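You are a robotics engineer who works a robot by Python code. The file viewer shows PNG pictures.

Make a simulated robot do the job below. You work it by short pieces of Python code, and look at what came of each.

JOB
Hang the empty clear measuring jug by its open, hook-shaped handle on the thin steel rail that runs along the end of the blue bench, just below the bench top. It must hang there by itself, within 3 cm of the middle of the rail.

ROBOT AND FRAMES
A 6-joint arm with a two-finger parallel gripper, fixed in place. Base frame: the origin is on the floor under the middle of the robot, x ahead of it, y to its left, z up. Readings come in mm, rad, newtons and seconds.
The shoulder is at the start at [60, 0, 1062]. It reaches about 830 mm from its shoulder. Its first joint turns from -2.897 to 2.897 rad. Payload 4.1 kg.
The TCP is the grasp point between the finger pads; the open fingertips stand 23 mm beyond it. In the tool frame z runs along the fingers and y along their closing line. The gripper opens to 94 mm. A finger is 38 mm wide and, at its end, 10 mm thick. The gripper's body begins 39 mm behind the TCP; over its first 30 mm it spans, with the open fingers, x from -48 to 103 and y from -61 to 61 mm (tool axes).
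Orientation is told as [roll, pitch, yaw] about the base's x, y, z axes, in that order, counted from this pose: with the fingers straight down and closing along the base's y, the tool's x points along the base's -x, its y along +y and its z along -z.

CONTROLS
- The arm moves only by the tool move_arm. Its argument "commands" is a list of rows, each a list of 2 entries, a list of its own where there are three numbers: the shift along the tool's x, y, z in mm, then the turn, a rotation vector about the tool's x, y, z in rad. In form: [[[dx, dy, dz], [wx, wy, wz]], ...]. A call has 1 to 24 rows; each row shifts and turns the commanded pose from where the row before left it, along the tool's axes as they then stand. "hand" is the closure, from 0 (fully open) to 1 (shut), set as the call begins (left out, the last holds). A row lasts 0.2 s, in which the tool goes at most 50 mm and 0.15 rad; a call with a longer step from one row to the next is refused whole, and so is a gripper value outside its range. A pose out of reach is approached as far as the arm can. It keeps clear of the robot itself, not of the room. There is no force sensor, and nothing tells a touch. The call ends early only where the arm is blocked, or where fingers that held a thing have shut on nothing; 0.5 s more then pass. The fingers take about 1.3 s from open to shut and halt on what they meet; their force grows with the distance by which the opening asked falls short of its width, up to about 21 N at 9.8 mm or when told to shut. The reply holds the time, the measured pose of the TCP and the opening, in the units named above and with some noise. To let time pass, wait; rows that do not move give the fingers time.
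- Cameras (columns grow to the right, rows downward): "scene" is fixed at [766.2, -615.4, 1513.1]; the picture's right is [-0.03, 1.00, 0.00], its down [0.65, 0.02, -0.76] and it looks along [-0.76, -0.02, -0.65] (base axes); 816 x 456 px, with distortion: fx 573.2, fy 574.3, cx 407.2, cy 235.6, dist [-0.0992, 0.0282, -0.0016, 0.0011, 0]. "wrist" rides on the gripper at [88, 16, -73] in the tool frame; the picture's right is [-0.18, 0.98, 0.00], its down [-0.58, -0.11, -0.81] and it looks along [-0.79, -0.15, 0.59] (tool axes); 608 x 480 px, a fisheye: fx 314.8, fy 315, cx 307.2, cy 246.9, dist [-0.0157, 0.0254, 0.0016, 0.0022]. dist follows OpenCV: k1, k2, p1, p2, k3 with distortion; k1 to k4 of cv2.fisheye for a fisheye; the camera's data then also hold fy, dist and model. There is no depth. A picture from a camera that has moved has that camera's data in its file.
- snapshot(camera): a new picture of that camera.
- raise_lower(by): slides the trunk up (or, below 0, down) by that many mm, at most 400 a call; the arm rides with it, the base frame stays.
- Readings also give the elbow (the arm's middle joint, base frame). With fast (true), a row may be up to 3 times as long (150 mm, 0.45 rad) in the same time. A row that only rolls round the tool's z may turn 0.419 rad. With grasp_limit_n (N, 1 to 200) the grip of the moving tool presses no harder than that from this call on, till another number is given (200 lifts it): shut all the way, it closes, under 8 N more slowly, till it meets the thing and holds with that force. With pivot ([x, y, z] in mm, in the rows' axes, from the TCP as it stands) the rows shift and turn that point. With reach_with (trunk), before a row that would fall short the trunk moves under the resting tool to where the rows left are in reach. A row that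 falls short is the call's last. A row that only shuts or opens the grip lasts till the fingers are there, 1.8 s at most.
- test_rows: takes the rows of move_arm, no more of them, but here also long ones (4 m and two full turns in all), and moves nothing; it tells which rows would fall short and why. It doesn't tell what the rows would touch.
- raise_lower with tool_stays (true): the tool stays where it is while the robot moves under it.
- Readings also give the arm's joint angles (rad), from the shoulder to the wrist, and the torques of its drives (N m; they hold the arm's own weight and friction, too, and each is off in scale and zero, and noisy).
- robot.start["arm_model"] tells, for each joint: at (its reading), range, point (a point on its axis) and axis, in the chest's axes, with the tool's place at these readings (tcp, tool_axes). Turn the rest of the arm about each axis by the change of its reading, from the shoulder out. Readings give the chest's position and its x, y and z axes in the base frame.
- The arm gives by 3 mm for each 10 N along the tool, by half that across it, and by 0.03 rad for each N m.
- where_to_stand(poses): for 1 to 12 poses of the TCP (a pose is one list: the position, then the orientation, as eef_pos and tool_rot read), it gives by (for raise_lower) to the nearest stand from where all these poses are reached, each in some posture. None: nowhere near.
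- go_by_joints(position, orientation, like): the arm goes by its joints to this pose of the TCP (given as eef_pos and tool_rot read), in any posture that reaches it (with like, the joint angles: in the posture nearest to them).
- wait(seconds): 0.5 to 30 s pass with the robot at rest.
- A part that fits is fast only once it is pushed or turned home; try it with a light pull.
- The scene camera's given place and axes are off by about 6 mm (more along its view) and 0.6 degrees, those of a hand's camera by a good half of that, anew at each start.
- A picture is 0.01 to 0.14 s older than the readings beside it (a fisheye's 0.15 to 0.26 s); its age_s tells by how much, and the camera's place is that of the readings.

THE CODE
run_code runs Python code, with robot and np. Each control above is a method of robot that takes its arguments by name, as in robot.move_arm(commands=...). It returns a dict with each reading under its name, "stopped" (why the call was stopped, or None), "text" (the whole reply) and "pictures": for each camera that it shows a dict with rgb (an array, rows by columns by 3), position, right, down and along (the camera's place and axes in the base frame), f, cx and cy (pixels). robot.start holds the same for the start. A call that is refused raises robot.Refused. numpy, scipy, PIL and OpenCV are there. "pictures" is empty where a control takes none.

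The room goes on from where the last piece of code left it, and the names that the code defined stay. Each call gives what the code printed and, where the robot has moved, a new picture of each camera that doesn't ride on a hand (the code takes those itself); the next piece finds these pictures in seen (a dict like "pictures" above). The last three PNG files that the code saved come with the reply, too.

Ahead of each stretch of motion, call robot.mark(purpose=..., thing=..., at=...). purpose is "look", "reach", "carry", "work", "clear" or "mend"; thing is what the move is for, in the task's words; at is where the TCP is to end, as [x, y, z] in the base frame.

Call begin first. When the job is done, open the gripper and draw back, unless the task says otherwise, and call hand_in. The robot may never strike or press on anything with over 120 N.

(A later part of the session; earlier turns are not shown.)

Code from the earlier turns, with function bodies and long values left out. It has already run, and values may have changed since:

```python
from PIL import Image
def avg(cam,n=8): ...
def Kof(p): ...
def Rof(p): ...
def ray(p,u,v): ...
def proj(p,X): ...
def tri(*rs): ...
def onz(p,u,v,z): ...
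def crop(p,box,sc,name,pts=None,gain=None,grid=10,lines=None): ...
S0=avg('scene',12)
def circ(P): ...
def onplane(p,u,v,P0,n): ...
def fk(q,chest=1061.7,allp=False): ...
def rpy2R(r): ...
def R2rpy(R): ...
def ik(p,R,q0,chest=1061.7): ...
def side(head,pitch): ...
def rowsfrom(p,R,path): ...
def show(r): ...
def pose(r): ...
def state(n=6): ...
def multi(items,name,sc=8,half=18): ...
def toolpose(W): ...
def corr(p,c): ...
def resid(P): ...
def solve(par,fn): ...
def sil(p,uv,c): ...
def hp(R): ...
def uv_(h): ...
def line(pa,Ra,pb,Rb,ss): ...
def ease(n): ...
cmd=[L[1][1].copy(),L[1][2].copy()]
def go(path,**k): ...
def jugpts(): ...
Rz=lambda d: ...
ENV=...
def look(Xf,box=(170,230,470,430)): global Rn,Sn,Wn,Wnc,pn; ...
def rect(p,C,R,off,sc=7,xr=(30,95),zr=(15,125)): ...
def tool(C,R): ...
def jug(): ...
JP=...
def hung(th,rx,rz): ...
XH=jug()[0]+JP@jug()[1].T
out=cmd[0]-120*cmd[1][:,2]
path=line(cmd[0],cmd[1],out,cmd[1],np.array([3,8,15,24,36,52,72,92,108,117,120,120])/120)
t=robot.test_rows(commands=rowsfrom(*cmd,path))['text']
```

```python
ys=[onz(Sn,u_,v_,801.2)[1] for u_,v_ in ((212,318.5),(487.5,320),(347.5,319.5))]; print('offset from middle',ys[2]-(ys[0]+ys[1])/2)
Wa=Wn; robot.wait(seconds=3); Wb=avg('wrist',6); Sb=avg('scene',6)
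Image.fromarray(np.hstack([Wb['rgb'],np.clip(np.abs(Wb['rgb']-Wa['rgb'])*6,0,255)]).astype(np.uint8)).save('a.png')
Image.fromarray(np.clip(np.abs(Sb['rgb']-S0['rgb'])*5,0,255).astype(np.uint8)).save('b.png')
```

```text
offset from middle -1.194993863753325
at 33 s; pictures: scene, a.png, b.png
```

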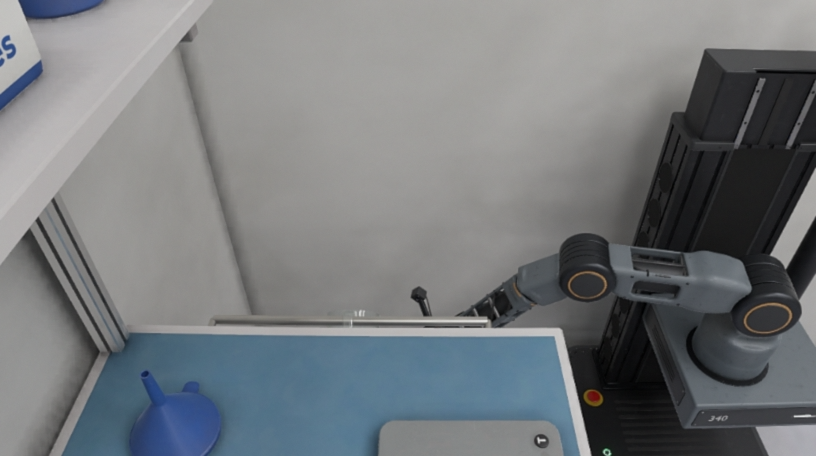

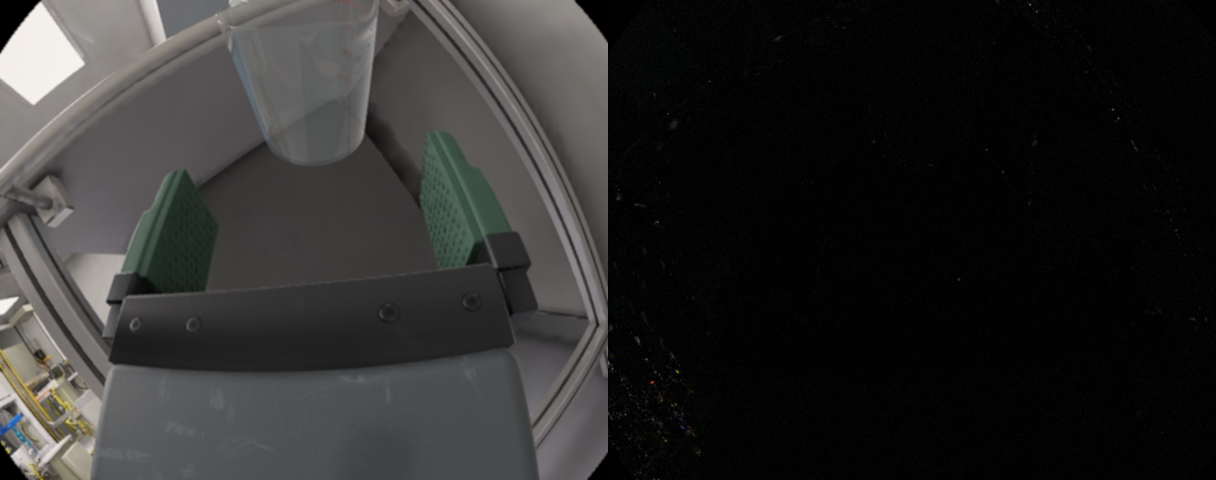

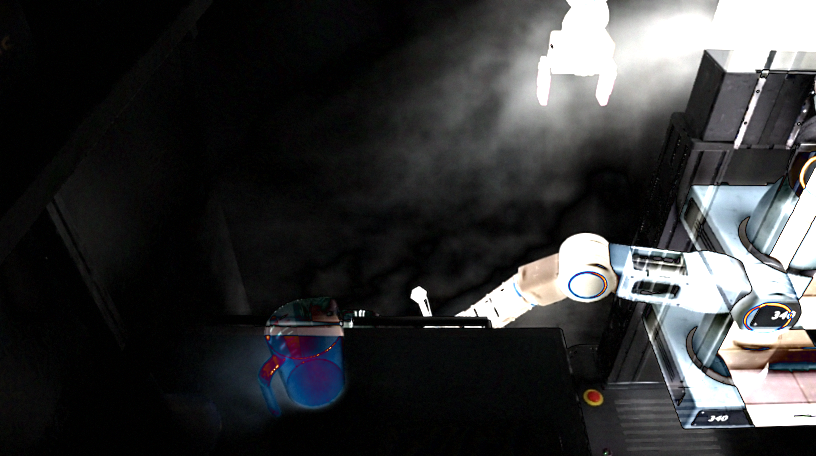

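Request:
hand_in()

```text
Handed in.
```

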